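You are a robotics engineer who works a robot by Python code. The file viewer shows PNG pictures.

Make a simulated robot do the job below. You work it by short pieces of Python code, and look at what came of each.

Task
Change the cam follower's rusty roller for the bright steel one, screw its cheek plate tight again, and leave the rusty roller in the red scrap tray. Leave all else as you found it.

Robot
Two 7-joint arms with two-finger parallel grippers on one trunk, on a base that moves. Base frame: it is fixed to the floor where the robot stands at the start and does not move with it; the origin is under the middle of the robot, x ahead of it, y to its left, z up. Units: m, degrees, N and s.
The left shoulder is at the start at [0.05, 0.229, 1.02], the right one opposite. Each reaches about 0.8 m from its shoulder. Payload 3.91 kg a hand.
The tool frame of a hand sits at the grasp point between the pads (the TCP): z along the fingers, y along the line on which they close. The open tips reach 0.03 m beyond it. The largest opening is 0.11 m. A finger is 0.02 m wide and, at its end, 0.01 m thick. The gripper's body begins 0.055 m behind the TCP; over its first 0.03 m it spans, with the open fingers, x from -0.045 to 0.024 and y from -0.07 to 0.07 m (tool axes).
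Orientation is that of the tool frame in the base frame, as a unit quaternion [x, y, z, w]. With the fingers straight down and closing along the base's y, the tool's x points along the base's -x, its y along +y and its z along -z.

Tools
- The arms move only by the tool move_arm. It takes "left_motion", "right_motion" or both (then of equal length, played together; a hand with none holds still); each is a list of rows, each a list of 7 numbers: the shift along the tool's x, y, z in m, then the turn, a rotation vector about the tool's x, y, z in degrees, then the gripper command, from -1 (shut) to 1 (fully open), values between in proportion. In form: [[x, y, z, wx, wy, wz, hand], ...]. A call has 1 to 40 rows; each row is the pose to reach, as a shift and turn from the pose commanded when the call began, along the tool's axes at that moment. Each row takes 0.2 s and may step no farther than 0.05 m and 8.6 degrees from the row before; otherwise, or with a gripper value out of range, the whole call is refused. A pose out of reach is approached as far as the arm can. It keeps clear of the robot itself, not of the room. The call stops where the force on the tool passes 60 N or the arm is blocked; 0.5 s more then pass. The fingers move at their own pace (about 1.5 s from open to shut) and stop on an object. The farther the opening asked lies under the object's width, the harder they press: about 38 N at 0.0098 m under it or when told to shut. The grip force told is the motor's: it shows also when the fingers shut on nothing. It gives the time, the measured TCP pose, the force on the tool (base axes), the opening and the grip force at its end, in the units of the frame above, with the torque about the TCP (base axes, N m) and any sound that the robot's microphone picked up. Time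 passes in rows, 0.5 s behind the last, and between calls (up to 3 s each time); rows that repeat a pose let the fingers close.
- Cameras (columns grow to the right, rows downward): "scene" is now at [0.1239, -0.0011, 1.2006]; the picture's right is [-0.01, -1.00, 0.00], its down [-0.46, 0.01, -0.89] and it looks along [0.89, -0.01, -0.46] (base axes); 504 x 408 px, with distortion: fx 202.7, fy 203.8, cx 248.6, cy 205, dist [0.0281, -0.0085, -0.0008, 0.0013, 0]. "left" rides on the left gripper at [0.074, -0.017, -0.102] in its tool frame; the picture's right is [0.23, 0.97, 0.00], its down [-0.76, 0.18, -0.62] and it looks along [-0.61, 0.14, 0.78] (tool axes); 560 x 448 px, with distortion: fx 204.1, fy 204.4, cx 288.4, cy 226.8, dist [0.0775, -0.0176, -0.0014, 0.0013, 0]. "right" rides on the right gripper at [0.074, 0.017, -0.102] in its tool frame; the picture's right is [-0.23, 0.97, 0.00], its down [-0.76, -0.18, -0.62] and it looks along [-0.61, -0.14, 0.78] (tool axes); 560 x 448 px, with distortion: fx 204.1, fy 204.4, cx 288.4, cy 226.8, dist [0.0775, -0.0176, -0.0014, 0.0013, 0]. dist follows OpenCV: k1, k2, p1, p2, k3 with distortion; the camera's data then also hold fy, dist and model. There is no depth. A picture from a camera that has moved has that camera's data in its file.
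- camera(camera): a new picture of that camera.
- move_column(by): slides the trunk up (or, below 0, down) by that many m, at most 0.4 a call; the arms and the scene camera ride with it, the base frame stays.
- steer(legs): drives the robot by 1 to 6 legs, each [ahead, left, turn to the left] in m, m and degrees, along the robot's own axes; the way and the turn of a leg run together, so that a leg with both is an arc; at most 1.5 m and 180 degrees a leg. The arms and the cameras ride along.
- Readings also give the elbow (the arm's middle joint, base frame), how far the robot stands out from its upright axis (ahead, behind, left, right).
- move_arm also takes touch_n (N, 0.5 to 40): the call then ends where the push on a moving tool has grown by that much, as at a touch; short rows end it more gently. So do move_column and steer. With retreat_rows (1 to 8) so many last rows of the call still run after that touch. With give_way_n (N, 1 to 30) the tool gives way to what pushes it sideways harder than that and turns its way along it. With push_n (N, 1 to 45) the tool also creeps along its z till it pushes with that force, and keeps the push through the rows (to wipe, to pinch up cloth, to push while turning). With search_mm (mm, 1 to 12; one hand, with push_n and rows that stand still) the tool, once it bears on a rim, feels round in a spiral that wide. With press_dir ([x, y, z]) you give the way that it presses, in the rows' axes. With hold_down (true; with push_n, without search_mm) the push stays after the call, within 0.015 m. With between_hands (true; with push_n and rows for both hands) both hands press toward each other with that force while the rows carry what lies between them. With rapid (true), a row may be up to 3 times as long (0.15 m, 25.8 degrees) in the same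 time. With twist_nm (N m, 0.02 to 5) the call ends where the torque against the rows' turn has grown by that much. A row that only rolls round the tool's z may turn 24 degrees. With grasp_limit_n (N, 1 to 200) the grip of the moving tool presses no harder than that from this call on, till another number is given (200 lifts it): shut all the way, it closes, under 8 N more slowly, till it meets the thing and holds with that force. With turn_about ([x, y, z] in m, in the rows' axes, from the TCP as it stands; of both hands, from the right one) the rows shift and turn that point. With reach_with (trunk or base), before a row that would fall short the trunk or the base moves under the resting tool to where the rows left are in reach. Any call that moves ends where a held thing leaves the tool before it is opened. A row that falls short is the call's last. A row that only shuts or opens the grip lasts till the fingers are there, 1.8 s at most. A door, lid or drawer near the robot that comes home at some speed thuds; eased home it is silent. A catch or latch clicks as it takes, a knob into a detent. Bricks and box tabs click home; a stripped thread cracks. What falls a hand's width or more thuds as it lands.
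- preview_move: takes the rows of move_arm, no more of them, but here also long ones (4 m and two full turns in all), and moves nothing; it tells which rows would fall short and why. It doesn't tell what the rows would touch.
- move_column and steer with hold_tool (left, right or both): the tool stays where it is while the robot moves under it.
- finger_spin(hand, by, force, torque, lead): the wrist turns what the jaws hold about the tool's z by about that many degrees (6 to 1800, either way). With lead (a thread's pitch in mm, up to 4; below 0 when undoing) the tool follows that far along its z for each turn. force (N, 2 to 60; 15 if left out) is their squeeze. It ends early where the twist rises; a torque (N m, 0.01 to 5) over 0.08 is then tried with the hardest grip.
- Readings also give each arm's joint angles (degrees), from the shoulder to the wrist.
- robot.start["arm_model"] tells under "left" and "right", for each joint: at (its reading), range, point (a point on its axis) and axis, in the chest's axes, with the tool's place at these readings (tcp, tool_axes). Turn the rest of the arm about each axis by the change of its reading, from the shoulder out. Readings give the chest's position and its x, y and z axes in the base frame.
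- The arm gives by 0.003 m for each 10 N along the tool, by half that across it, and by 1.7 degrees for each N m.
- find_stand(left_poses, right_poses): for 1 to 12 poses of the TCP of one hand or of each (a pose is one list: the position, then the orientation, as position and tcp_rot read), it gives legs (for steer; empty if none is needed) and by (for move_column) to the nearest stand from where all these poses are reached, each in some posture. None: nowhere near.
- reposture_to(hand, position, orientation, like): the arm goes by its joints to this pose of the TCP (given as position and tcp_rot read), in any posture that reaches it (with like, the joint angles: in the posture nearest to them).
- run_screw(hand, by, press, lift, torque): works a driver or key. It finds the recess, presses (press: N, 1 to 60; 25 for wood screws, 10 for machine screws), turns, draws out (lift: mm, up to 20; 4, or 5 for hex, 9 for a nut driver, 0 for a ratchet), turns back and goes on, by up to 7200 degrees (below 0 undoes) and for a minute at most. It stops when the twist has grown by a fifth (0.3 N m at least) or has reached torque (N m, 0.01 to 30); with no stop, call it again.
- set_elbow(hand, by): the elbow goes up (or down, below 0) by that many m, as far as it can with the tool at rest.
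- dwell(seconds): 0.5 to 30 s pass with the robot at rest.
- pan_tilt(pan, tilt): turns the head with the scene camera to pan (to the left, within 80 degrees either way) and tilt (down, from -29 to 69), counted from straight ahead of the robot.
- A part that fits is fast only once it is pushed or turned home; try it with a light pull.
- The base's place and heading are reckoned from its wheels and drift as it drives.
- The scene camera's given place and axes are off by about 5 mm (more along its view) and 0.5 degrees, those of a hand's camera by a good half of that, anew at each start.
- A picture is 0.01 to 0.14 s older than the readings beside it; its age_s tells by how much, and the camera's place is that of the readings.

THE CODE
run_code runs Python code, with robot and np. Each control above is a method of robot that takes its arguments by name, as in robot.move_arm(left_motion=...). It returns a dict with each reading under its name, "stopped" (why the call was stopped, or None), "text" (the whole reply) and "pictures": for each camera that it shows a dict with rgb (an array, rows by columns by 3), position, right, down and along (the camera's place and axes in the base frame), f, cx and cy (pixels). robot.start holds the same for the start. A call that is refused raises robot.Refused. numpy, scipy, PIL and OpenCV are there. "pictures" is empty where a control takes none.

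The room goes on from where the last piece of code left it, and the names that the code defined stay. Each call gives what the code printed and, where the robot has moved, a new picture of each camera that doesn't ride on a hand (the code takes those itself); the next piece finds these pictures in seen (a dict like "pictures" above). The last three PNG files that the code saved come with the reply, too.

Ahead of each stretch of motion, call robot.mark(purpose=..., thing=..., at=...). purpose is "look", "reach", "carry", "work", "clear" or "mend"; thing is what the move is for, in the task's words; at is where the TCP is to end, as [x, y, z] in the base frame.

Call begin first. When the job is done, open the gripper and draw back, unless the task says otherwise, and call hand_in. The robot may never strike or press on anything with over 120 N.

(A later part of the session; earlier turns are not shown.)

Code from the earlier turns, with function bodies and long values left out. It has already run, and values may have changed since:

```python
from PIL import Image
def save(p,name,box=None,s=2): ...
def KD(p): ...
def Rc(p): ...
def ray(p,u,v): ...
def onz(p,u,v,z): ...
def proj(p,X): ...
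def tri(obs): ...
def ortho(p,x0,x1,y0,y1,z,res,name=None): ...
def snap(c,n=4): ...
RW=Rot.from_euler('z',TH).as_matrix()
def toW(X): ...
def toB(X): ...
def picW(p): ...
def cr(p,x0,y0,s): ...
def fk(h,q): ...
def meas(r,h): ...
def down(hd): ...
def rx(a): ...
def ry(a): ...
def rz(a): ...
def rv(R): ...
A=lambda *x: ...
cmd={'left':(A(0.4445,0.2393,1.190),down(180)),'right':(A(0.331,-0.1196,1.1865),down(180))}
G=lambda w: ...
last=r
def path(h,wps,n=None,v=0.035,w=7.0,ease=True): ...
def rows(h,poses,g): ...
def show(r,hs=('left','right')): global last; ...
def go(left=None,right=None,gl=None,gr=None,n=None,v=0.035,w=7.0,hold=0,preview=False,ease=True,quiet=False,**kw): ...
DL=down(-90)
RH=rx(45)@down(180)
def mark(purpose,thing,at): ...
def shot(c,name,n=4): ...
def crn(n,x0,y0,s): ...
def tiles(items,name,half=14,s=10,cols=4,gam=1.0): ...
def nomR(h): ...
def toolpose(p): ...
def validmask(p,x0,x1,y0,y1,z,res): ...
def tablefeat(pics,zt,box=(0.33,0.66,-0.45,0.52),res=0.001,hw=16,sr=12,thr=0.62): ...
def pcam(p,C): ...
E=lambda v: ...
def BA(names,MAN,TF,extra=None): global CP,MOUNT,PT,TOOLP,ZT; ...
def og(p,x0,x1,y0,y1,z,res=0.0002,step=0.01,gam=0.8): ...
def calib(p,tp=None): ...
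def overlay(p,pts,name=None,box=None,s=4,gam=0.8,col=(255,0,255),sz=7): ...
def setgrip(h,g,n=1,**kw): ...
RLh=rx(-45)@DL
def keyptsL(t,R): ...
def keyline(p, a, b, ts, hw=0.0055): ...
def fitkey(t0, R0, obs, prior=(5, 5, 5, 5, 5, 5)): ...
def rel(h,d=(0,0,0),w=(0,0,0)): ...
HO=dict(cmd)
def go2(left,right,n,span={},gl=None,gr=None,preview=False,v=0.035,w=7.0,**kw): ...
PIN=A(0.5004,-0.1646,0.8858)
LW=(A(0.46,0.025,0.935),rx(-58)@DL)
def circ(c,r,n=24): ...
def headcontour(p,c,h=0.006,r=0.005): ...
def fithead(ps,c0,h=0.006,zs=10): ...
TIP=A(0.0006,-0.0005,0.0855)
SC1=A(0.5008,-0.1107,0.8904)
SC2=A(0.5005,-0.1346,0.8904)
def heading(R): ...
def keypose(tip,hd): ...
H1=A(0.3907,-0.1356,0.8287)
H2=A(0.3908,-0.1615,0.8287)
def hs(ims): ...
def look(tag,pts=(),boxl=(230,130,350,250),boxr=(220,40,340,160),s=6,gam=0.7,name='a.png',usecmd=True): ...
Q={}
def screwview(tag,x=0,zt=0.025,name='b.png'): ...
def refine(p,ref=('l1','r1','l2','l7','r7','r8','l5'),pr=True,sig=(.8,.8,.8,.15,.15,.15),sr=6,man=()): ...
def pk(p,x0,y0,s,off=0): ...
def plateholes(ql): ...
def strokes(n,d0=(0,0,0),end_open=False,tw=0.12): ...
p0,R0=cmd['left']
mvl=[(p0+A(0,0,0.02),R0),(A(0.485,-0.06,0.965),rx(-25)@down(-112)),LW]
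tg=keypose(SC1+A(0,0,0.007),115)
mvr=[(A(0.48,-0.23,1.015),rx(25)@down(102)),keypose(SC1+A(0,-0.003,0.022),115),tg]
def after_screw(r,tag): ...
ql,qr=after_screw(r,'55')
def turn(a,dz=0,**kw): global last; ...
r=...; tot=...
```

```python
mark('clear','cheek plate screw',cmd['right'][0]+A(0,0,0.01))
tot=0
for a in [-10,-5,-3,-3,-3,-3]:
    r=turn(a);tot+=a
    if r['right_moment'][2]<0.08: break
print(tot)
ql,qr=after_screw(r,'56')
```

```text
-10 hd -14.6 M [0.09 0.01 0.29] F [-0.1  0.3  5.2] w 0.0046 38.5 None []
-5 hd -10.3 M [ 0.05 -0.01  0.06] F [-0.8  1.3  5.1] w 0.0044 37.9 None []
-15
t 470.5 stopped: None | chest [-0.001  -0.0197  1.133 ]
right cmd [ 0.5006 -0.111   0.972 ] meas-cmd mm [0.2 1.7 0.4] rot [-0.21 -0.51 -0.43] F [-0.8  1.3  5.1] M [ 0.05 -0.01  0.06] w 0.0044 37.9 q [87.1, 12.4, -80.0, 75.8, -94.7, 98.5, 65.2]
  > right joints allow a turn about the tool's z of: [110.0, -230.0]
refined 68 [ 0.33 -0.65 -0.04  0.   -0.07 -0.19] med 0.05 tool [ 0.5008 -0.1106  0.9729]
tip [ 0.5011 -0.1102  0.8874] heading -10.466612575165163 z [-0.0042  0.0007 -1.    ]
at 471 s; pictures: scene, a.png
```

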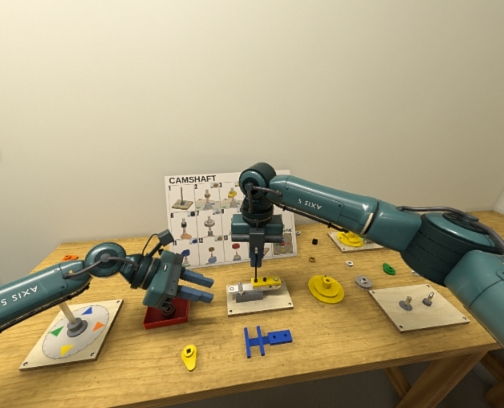

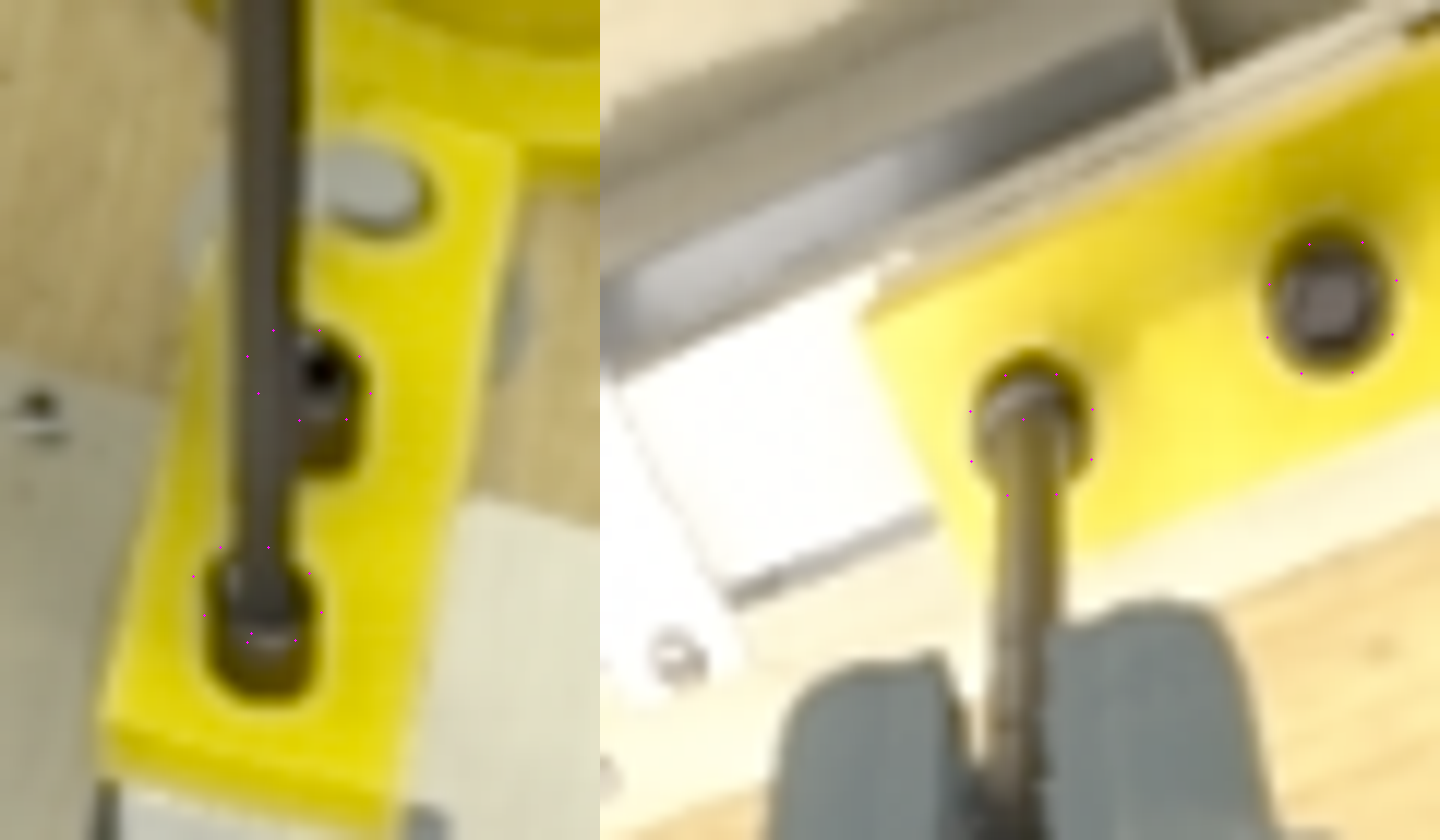

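```python
cmd['right']=qr['tp'];p0,R0=cmd['right'];TIP=A(0.0003,-0.0001,0.0855)
tg=keypose(SC2+A(0,0,0.0065),140)
mark('carry','hex key',tg[0])
go(right=[(p0+A(0,0,0.008),R0),keypose(SC1+A(0,-0.002,0.012),5),keypose(SC2+A(0,0.002,0.011),120),tg],w=7.5,v=0.005,gr=-1)
qr=refine(shot('right','r57'));t,R=qr['tp'];e=t+R@TIP-SC2;print('tip over head',e)
assert np.hypot(e[0],e[1])<0.002 and 0.0035<e[2]<0.0105
mark('work','cheek plate screw',tg[0]-A(0,0,0.009))
r=robot.run_screw(hand='right',by=720,press=10,lift=5,torque=0.55)
ql,qr=after_screw(r,'58')
```

```text
t 476.0 stopped: None | chest [-0.0005 -0.0199  1.133 ]
right cmd [ 0.5008 -0.1347  0.9824] meas-cmd mm [-0.1  0.4 -0.2] rot [0.06 0.36 0.43] F [-0.4  0.3 -0.4] M [-0.01  0.01  0.02] w 0.0044 37.8 q [89.2, 16.3, -81.6, 77.9, -92.1, 98.0, -86.8]
  > right joints allow a turn about the tool's z of: [260.0, -80.0]
refined 53 [-0.07  0.59 -0.55  0.    0.07 -0.07] med 0.03 tool [ 0.5003 -0.1343  0.9815]
tip over head [-0.001   0.0005  0.0056]
t 491.9 stopped: the grip bears no more twist | chest [-0.0006 -0.0199  1.1328]
right cmd [ 0.5008 -0.1347  0.9824] meas-cmd mm [ -1.5  -0.3 -10.3] rot [ -0.26  -1.49 155.85] F [-0.5  0.8  0.3] M [-0.03  0.02  0.09] w 0.0045 38.3 q [85.2, 16.7, -77.3, 79.2, -96.4, 99.2, 117.8]
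  > turned: 190.0
  > stopped: the grip bears no more twist
refined 38 [ 0.42 -0.83  0.59  0.04 -0.06 -0.23] med 0.07 tool [ 0.4998 -0.1353  0.9726]
tip [ 0.5007 -0.134   0.8872] heading -64.35185337968318 z [ 0.0079  0.0181 -0.9998]
at 492 s; pictures: scene, a.png
```

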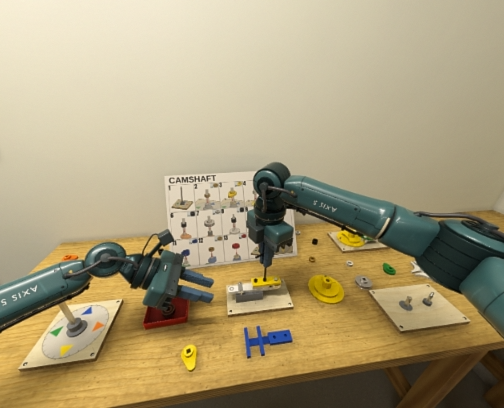

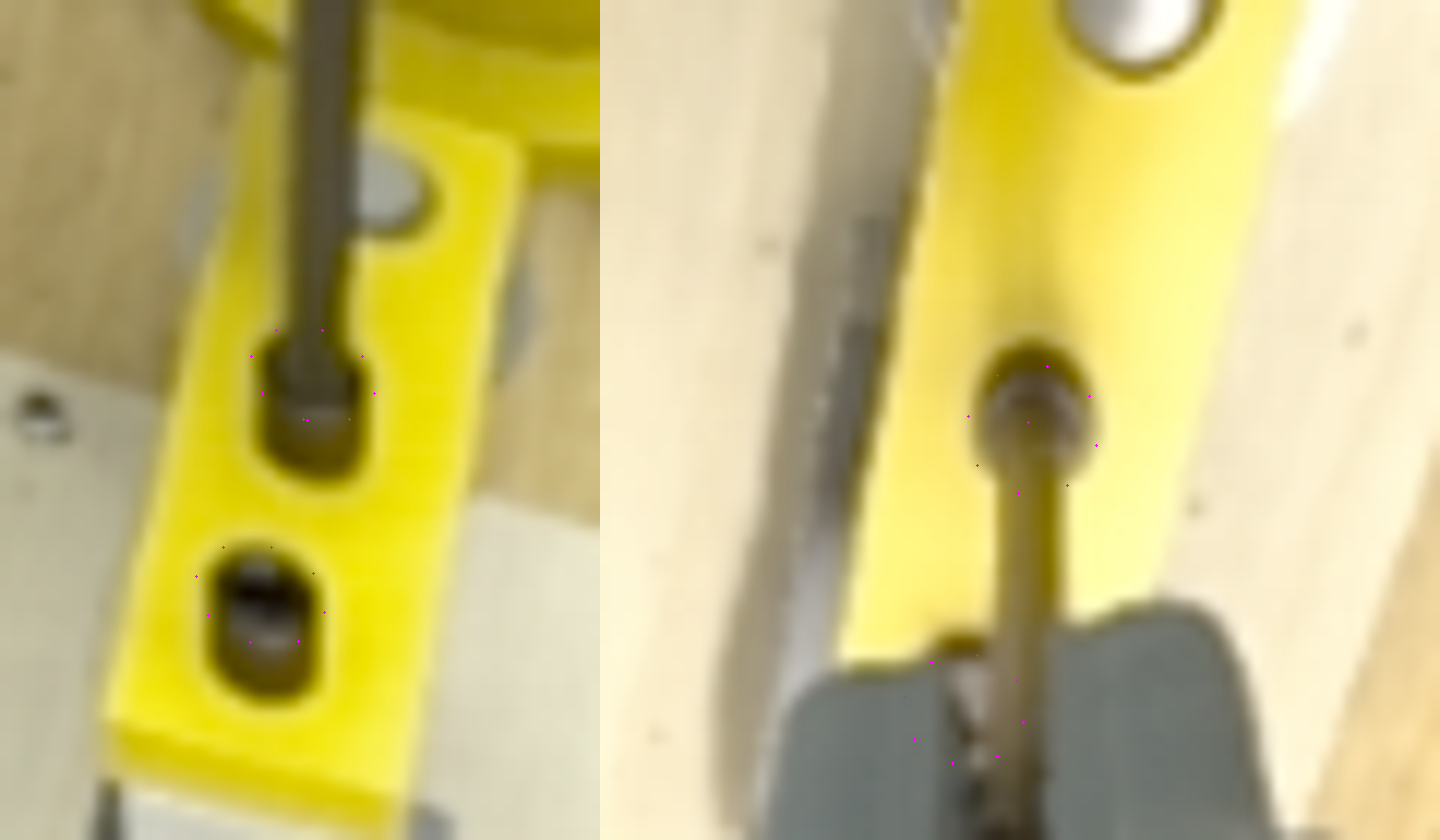

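```python
cmd['right']=qr['tp']
def turn2(a,n,dz=0):
    r=robot.move_arm(right_motion=[[0,0,dz,0,0,a*min(i+1,n)/n,-1] for i in range(n+2)]);cmd['right']=rel('right',(0,0,dz),(0,0,a))
    global last;last=r
    print(a,'hd',round(heading(meas(r,'right')[1]),1),'M',(np.array(r['right_moment'])@RW).round(2),'F',(np.array(r['right_wrist_force'])@RW).round(1),'w',r['right_gripper_width'],r['stopped'],r['text'].split('\n')[-1]);return r
tot=0
for i,(a,n) in enumerate([(18,6),(6,2),(3,1),(3,1),(3,1),(3,1)]):
    r=turn2(a,n,0.001 if i==0 else 0);tot+=a
    if r['right_gripper_width']>0.0062 or abs(r['right_moment'][2])>0.6: break
print(tot)
```

```text
18 hd -81.6 M [ 0.04 -0.26  0.41] F [0.3 2.4 1.4] w 0.0054 None head pan, tilt: [-0.7, 27.4]
6 hd -87.4 M [ 0.07 -0.33  0.42] F [0.  2.6 2.2] w 0.006 None head pan, tilt: [-0.7, 27.4]
3 hd -90.8 M [ 0.04 -0.38  0.4 ] F [1.7 0.7 2. ] w 0.0061 None head pan, tilt: [-0.7, 27.4]
3 hd -93.4 M [ 0.1  -0.36  0.43] F [-0.5  0.8  4.6] w 0.0068 None head pan, tilt: [-0.7, 27.4]
30
at 496 s; pictures: scene
```

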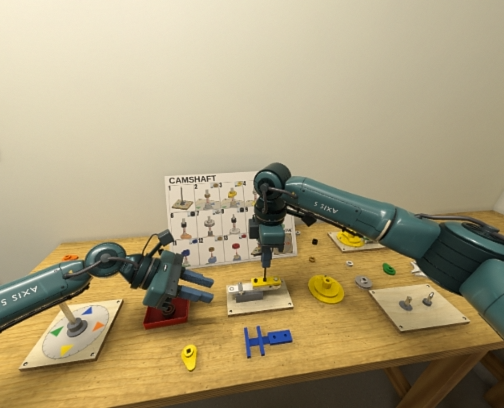

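```python
mark('clear','cheek plate screw',cmd['right'][0]+A(0,0,0.015))
r=turn2(-17,2)
while r['right_moment'][2]>0.1: r=turn2(-3,1)
p0,R0=cmd['right']
go(right=[(p0+A(0,0,0.014),R0)],n=2,gr=-1)
p0,R0=cmd['right'];h0=heading(R0);print(h0)
pr_=HO['right'][0]
mvr=[(p0+A(-0.005,-0.005,0.018),rx(3)@down(h0+35)),(A(0.475,-0.165,1.01),rx(17)@down(35)),(A(0.445,-0.195,1.0),rx(32)@down(110)),(pr_,RH)]
pl_=pr_+RH@A(0,0,-0.0065)-RLh@A(0.0755,0,0.022)
mvl=[(A(0.44,-0.04,0.965),rx(-51)@DL),(pl_+RLh@A(0,0,-0.035),RLh)]
go2(mvl,mvr,40,dict(left=(31,40),right=(0,40)),preview=True,v=0.05)
mark('carry','hex key',pr_)
go2(mvl,mvr,40,dict(left=(31,40),right=(0,40)),gl=G(0.026),gr=-1,v=0.05)
ql,qr=look('60',circ(SC1,.005,8)+circ(SC2,.005,8),boxl=(140,0,420,270),boxr=(200,90,380,270),s=3)
```

```text
-17 hd -77.4 M [0.01 0.01 0.12] F [-0.4 -0.2  3.2] w 0.0041 None head pan, tilt: [-0.7, 27.4]
-3 hd -74.9 M [0.04 0.08 0.02] F [-1.6  0.9  2.5] w 0.004 None head pan, tilt: [-0.7, 27.4]
t 498.3 stopped: None | chest [-0.0003 -0.0199  1.1331]
right cmd [ 0.4998 -0.1353  0.9856] meas-cmd mm [ 2.1 -1.2 -0.6] rot [ 0.34 -0.13  0.12] F [0.4 0.1 0.5] M [ 0.01 -0.    0.01] w 0.004 37.5 q [86.2, 16.8, -76.3, 78.7, -95.8, 100.3, 127.4]
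  > right joints allow a turn about the tool's z of: [40.0, -300.0]
-74.35190887467051
right hand would fall short: row 27, 28, 29, 30, 31, 32, 33, 34, 35, 36, 37, 38, 39, 40 (row 27: joint 3, 7 at its end (1 is at the shoulder); short by 0.002 m and 97.0 degrees; another posture of the arm reaches the last pose; with reach_with the robot looks for a place from which the rows are in reach)
t 506.7 stopped: None | chest [-0.0006 -0.0198  1.133 ]
left cmd [ 0.4201 -0.1245  0.9717] meas-cmd mm [ 1.7  0.2 -3.8] rot [-0.13 -0.16 -0.15] F [-1.  -0.2 -0.2] M [-0.02 -0.01  0.01] w 0.0257 0.1 q [74.4, 30.4, -77.4, 108.0, -95.4, 53.6, -8.7]
right cmd [ 0.4201 -0.2136  0.9802] meas-cmd mm [ 0.8  0.5 -0.7] rot [ 0.24 -0.11 -0.11] F [ 0.   0.  -0.8] M [ 0.02 -0.02  0.06] w 0.004 37.7 q [56.4, 47.7, -47.9, 101.8, -73.3, 81.1, -141.8]
  > left joints allow a turn about the tool's z of: [160.0, -180.0]
  > right joints allow a turn about the tool's z of: [320.0, -30.0]
refined 27 [ 0.09 -0.62 -0.28 -0.06 -0.11 -0.08] med 0.03 tool [ 0.4207 -0.1249  0.9689]
left true-cmd [ 0.6 -0.4 -2.8] [-0.16 -0.23 -0.16] tipcentre [ 0.4207 -0.1462  0.9478]
at 507 s; pictures: scene, a.png
```

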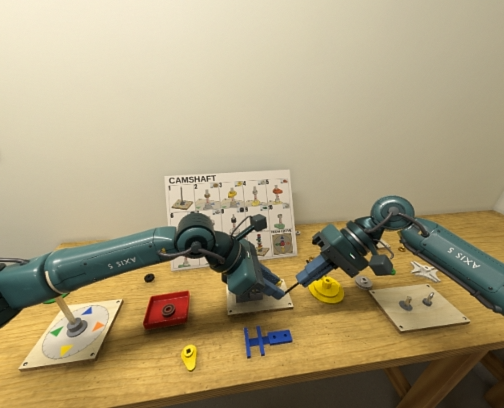

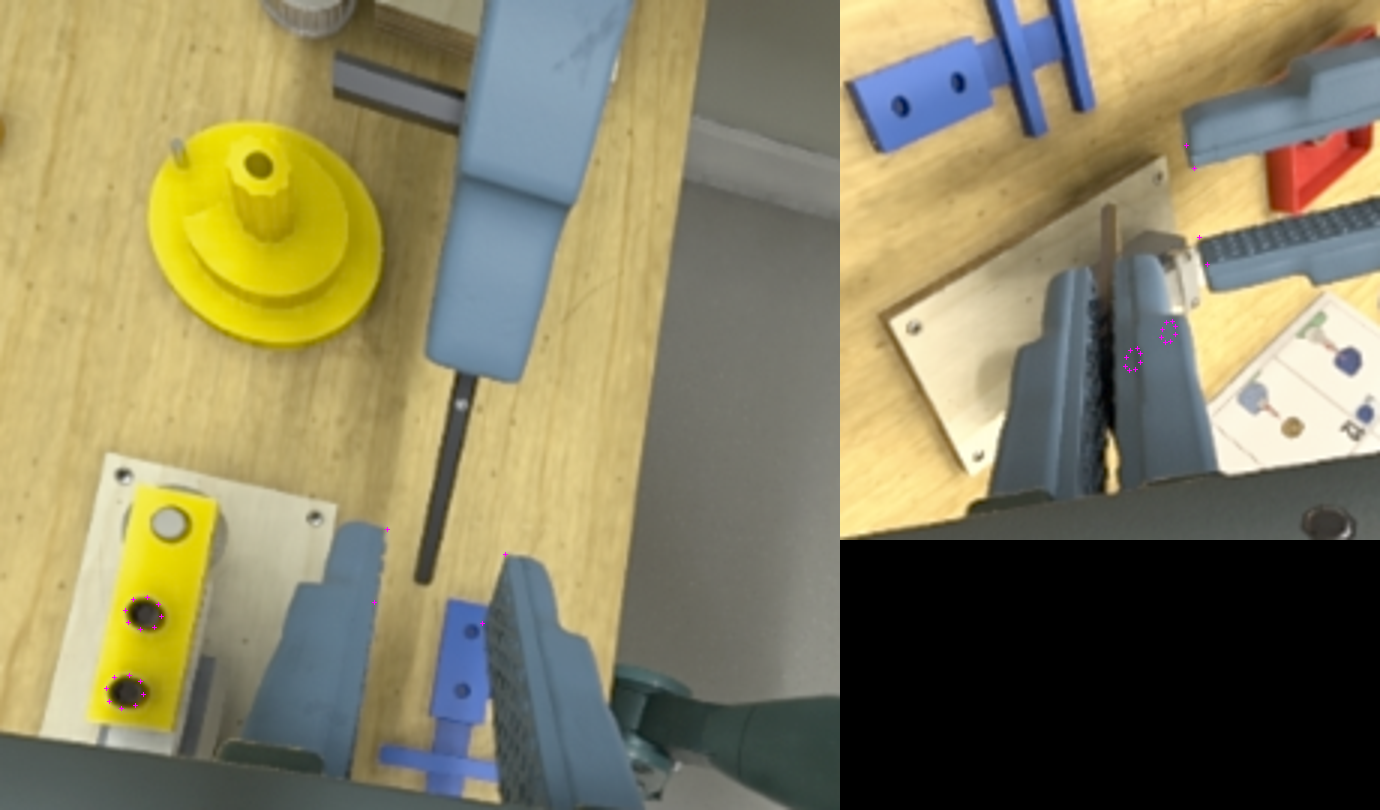

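```python
a=pk(ql,140,0,3);b=pk(qr,200,90,3,840);t,R=qr['tp'];c0=t+R@A(0,0,-0.0065);e0=t+R@A(0,0,0.0855)
obs=[(ql,'se',*a(335,74)[1:]),(ql,'dot',*a(461,404)[1:]),(ql,'le',*a(424,581)[1:]),(qr,'le',*b(1109,208)[1:]),(ql,'short',*a(455,111)[1:])]
obs+=[(ql,'long',u,v) for u,v,_ in keyline(ql,c0,e0,[.55,.65,.75,.85,.95],hw=.007)]+[(qr,'long',u,v) for u,v,_ in keyline(qr,c0,e0,[.75,.8,.9],hw=.005)]
tk,Rk=fitkey(c0,R,obs,prior=(3,.5,3,.7,3,2))
Rl=np.stack([-Rk[:,2],Rk[:,0],-Rk[:,1]],1);pl_=tk-Rl@A(0.0755,0,0.0225)
print(rv(Rl@RLh.T),pl_,ql['tp'][1].T@(pl_-ql['tp'][0]))
```

```text
key d [-0.69 -0.03 -0.3   0.24  0.89 -0.81] sd [0.23 0.41 0.14 0.31 0.19 1.74] res [ 0.2  0.6  0.6 -1.1 -0.4 -0.8 -1.   0.8  0.6  0.4 -0.2 -0.4  0.4 -0.5  0.7 -0.2  0.8]
[-0.1849  0.0897  0.8954] [ 0.4216 -0.149   0.9467] [ 0.0012 -0.0008  0.0328]
at 507 s; pictures: none, as the robot has not moved
```

```python
cmd['left']=(ql['tp'][0]*.7+cmd['left'][0]*.3,ql['tp'][1]);cmd['right']=qr['tp']
mark('reach','hex key',pl_)
go(left=[(pl_,Rl)],n=3,gl=G(0.018))
setgrip('left',-1,grasp_limit_n=20)
assert 0.003<last['left_gripper_width']<0.007
mark('clear','hex key',rel('right',(0,0,-0.08))[0])
setgrip('right',G(0.04))
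KP=A(0.3738,-0.0553,0.8545)
mvr=[rel('right',(0,0,-0.07)),(A(0.38,-0.33,1.12),rx(25)@down(172))]
mvl=[(A(0.395,-0.095,0.93),rx(-20)@DL),(KP+A(0,0,0.035),DL),(KP+A(0,0,0.012),DL)]
mark('carry','hex key',KP)
go2(mvl,mvr,15,dict(left=(4,15),right=(0,9)),gl=-1,gr=[G(0.04)]*4+[1]*11)
ql,qr=look('61',[H1,H2],boxl=(140,0,420,270),boxr=(200,40,400,220),s=3)
a=pk(ql,140,0,3)
```

```text
t 507.6 stopped: None | chest [-0.0005 -0.0199  1.1325]
left cmd [ 0.4216 -0.149   0.9467] meas-cmd mm [-1.1 -0.5 -2.2] rot [-0.05  0.25 -0.08] F [0.1 0.2 0.4] M [ 0.02  0.01 -0.03] w 0.0182 0.0 q [73.5, 26.0, -80.4, 104.2, -98.8, 50.8, -6.6]
  > left joints allow a turn about the tool's z of: [160.0, -180.0]
t 509.3 stopped: None | chest [-0.0005 -0.0199  1.1325]
left cmd [ 0.4216 -0.149   0.9467] meas-cmd mm [-0.5 -0.1 -2.1] rot [0.08 0.05 0.34] F [ 1.7 -0.3  0.1] M [ 0.04 -0.01  0.  ] w 0.0047 20.2 q [73.6, 26.1, -80.4, 104.4, -99.3, 50.8, -5.9]
  > left joints allow a turn about the tool's z of: [160.0, -180.0]
t 510.1 stopped: None | chest [-0.0005 -0.0199  1.1325]
right cmd [ 0.422  -0.2134  0.9796] meas-cmd mm [-1.3  0.3  0. ] rot [0.26 0.02 0.4 ] F [-0.8 -0.1  0.7] M [-0.02  0.01 -0.03] w 0.04 0.1 q [56.4, 47.6, -47.9, 101.7, -73.1, 81.3, -141.8]
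  > right joints allow a turn about the tool's z of: [320.0, -30.0]
t 513.6 stopped: None | chest [-0.0013 -0.0201  1.1316]
left cmd [ 0.3738 -0.0553  0.8665] meas-cmd mm [-0.4 -1.3 -2.9] rot [-0.05  0.25  0.17] F [-0.6  0.3  0.8] M [ 0.01  0.01 -0.01] w 0.0047 20.1 q [82.9, 19.1, -96.7, 106.6, -98.9, 83.3, 6.4]
right cmd [ 0.38 -0.33  1.12] meas-cmd mm [-2.5  1.6  0.7] rot [-0.15  0.11  0.21] F [ 0.3  0.  -0.1] M [ 0.01 -0.   -0.04] w 0.1098 0.0 q [84.7, 58.4, -52.2, 99.7, -65.2, 107.8, -129.2]
  > left joints allow a turn about the tool's z of: [180.0, -180.0]
  > right joints allow a turn about the tool's z of: [310.0, -40.0]
few features
left true-cmd [-0.7 -0.9 -1.4] [-0.02  0.14  0.15] tipcentre [ 0.3731 -0.0563  0.8351]
at 514 s; pictures: scene, a.png
```

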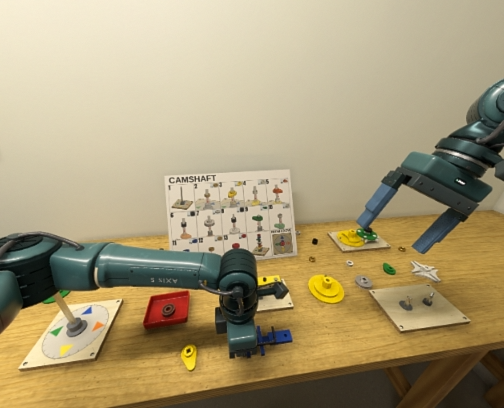

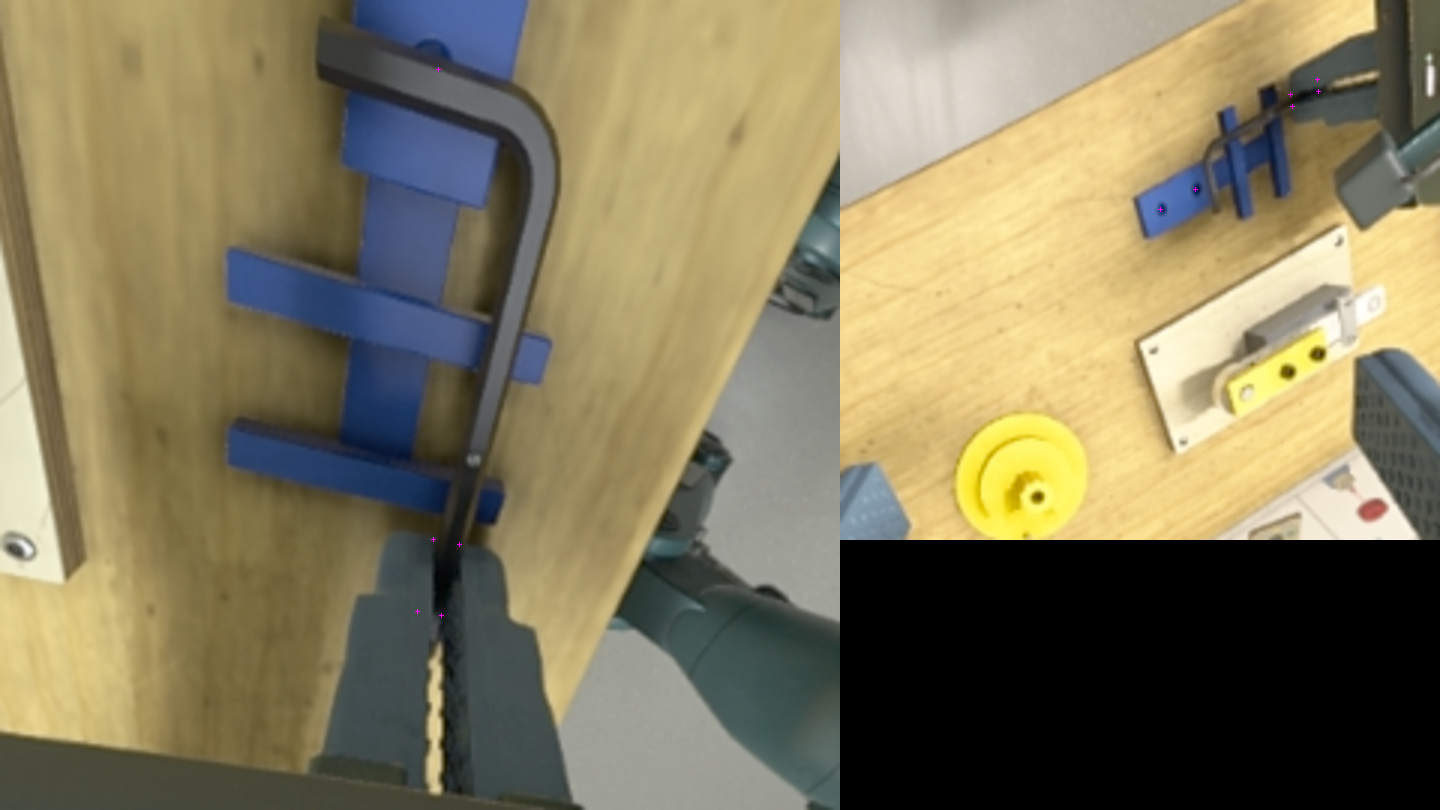

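```python
cmd['left']=ql['tp']
r=go(left=[(KP+A(0,0.0003,-0.0025),DL)],n=6,touch_n=2,gl=-1)
p0,R0=cmd['left'];print(meas(r,'left')[0])
assert meas(r,'left')[0][2]<0.858
end=A(0.34,0.20,1.12)
mark('clear','hex key',end)
setgrip('left',G(0.024))
go(left=[(p0+A(0,0.002,0.04),R0),(A(0.36,0.03,1.0),down(-100)),(end,down(-120))],n=11,gl=[G(.024)]*2+[1]*9)
ql,qr=look('62',[],boxl=(0,0,560,300),boxr=(270,40,400,220),s=2,name='c.png')
s9=shot('scene','s9')
Image.fromarray(hs([overlay(qr,[PT['longend'],PT['shortend'],SC1,SC2,PIN],None,(285,50,395,200),6),overlay(s9,[],None,(135,265,305,370),5)])).save('a.png')
save(s9,'b.png',(0,150,504,408),2.7)
```

```text
t 515.0 stopped: None | chest [-0.0012 -0.0199  1.1316]
left cmd [ 0.3738 -0.055   0.852 ] meas-cmd mm [-0.6  0.3  1.4] rot [-0.14  0.18  0.17] F [ 1.  -0.1 -0.1] M [ 0.02  0.02 -0.04] w 0.0047 19.3 q [81.8, 19.2, -97.5, 105.9, -100.1, 82.3, 5.9]
  > left joints allow a turn about the tool's z of: [170.0, -170.0]
[ 0.3732 -0.0547  0.8534]
t 515.8 stopped: None | chest [-0.0014 -0.02    1.1316]
left cmd [ 0.3738 -0.055   0.852 ] meas-cmd mm [-0.6  0.3  1.4] rot [-0.14  0.18  0.17] F [-0.1 -0.4  0. ] M [ 0.02  0.05 -0.03] w 0.0235 0.0 q [81.8, 19.2, -97.5, 105.9, -100.1, 82.3, 5.9]
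  > left joints allow a turn about the tool's z of: [170.0, -170.0]
t 518.5 stopped: None | chest [-0.0013 -0.02    1.1317]
left cmd [0.34 0.2  1.12] meas-cmd mm [-0.9  0.3  2.7] rot [-0.17 -0.19  0.1 ] F [-0.3  1.  -1. ] M [-0.03 -0.01  0.02] w 0.1097 0.0 q [111.1, 66.7, -74.0, 125.6, -61.0, 112.5, -46.3]
  > left joints allow a turn about the tool's z of: [120.0, -220.0]
refined 66 [ 0.45 -0.73  0.88 -0.12  0.03 -0.19] med 0.04 tool [0.3397 0.1993 1.1226]
left true-cmd [-0.3 -0.7  2.6] [-0.18 -0.14 -0.17] tipcentre [0.3398 0.1992 1.0926]
at 518 s; pictures: scene, c.png, a.png, b.png
```

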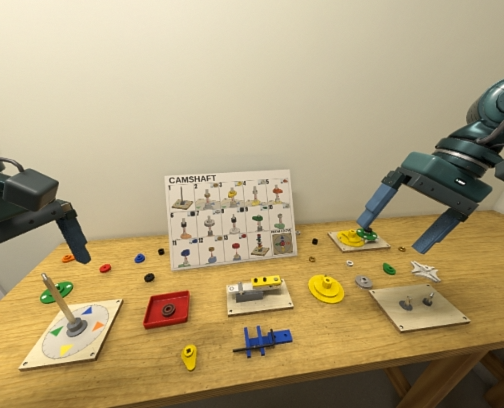

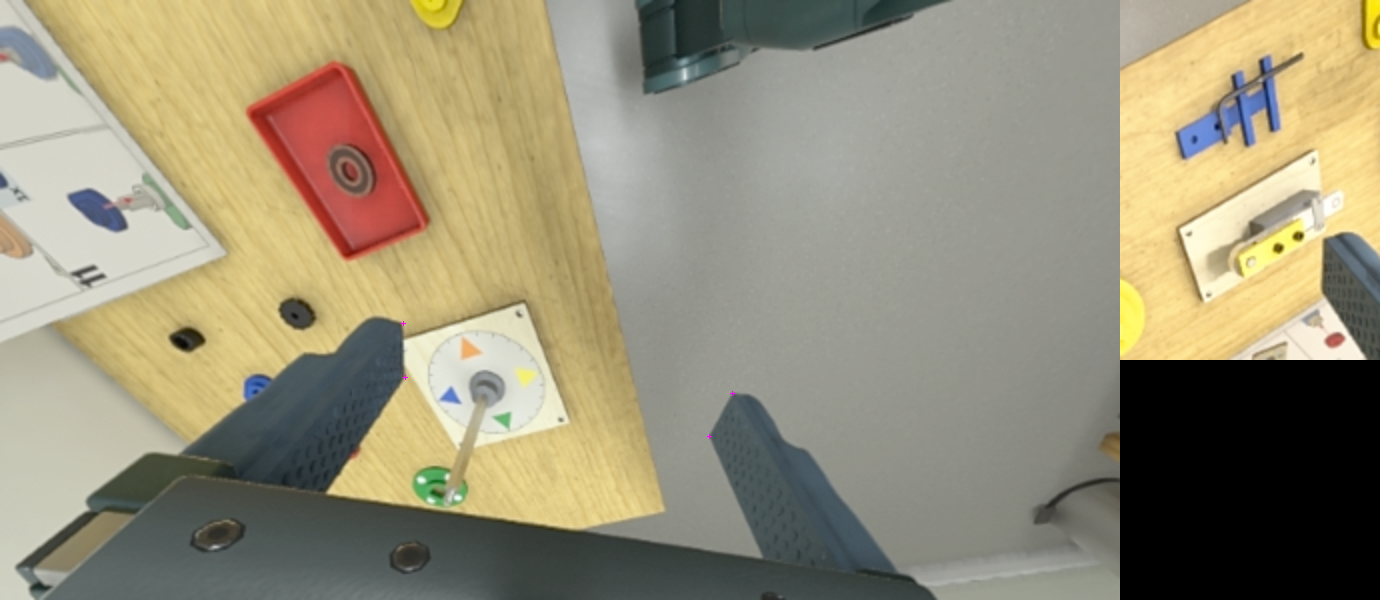

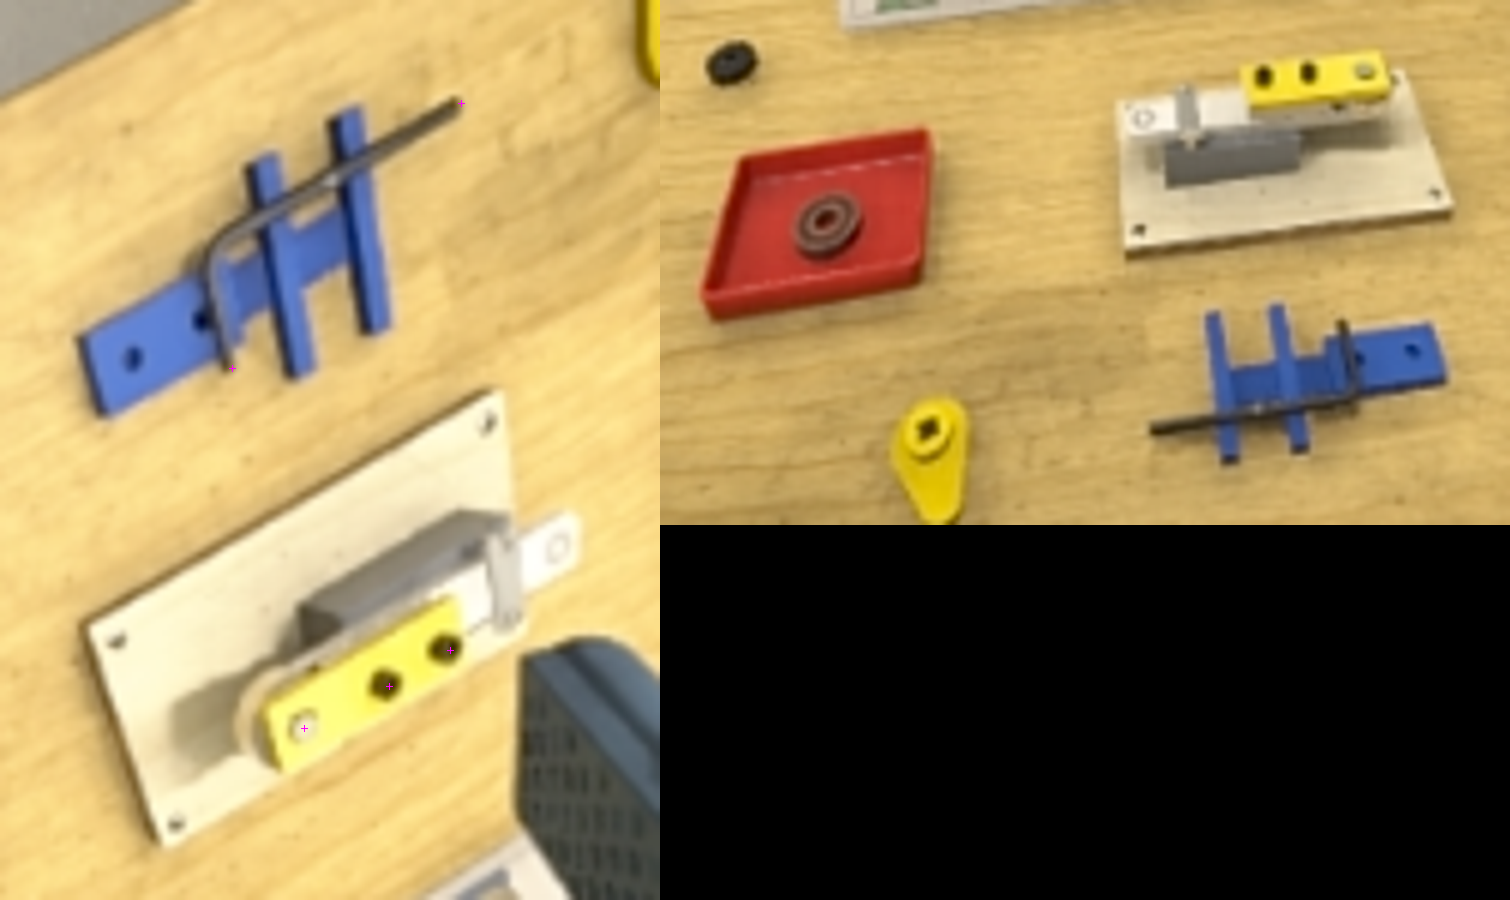

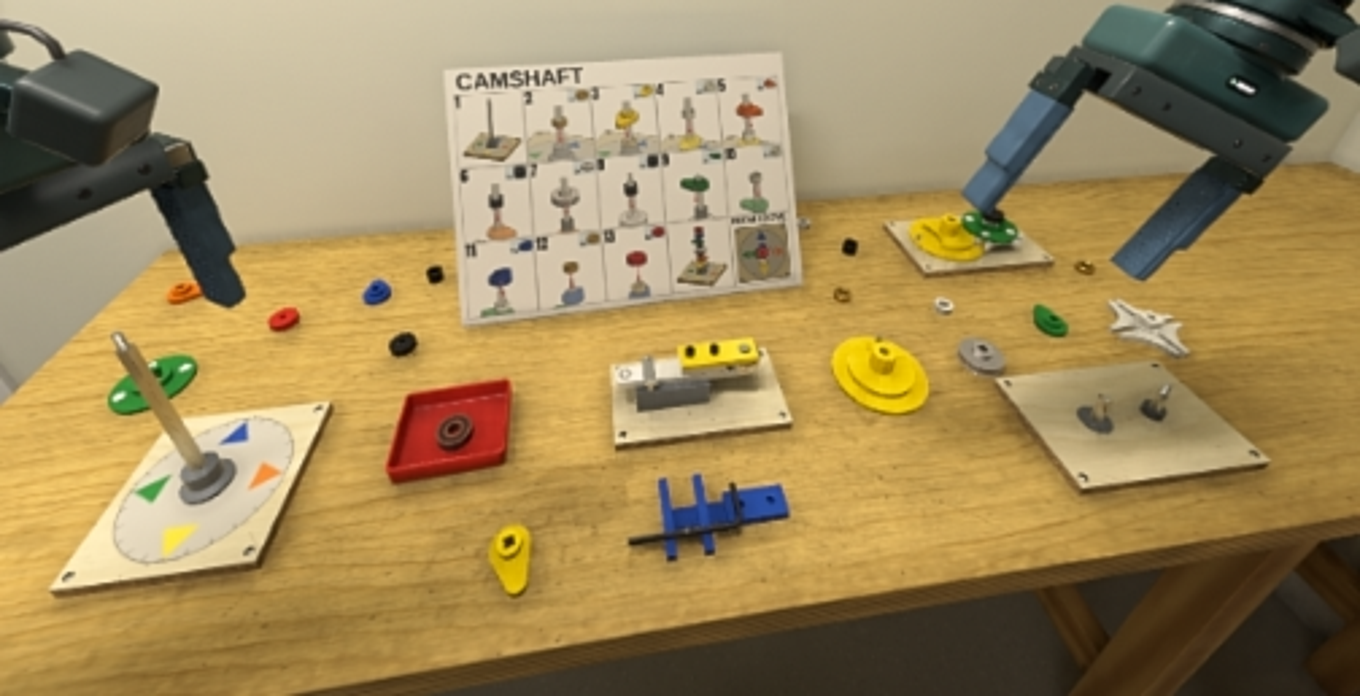

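Request:
hand_in()

```text
Handed in.
```

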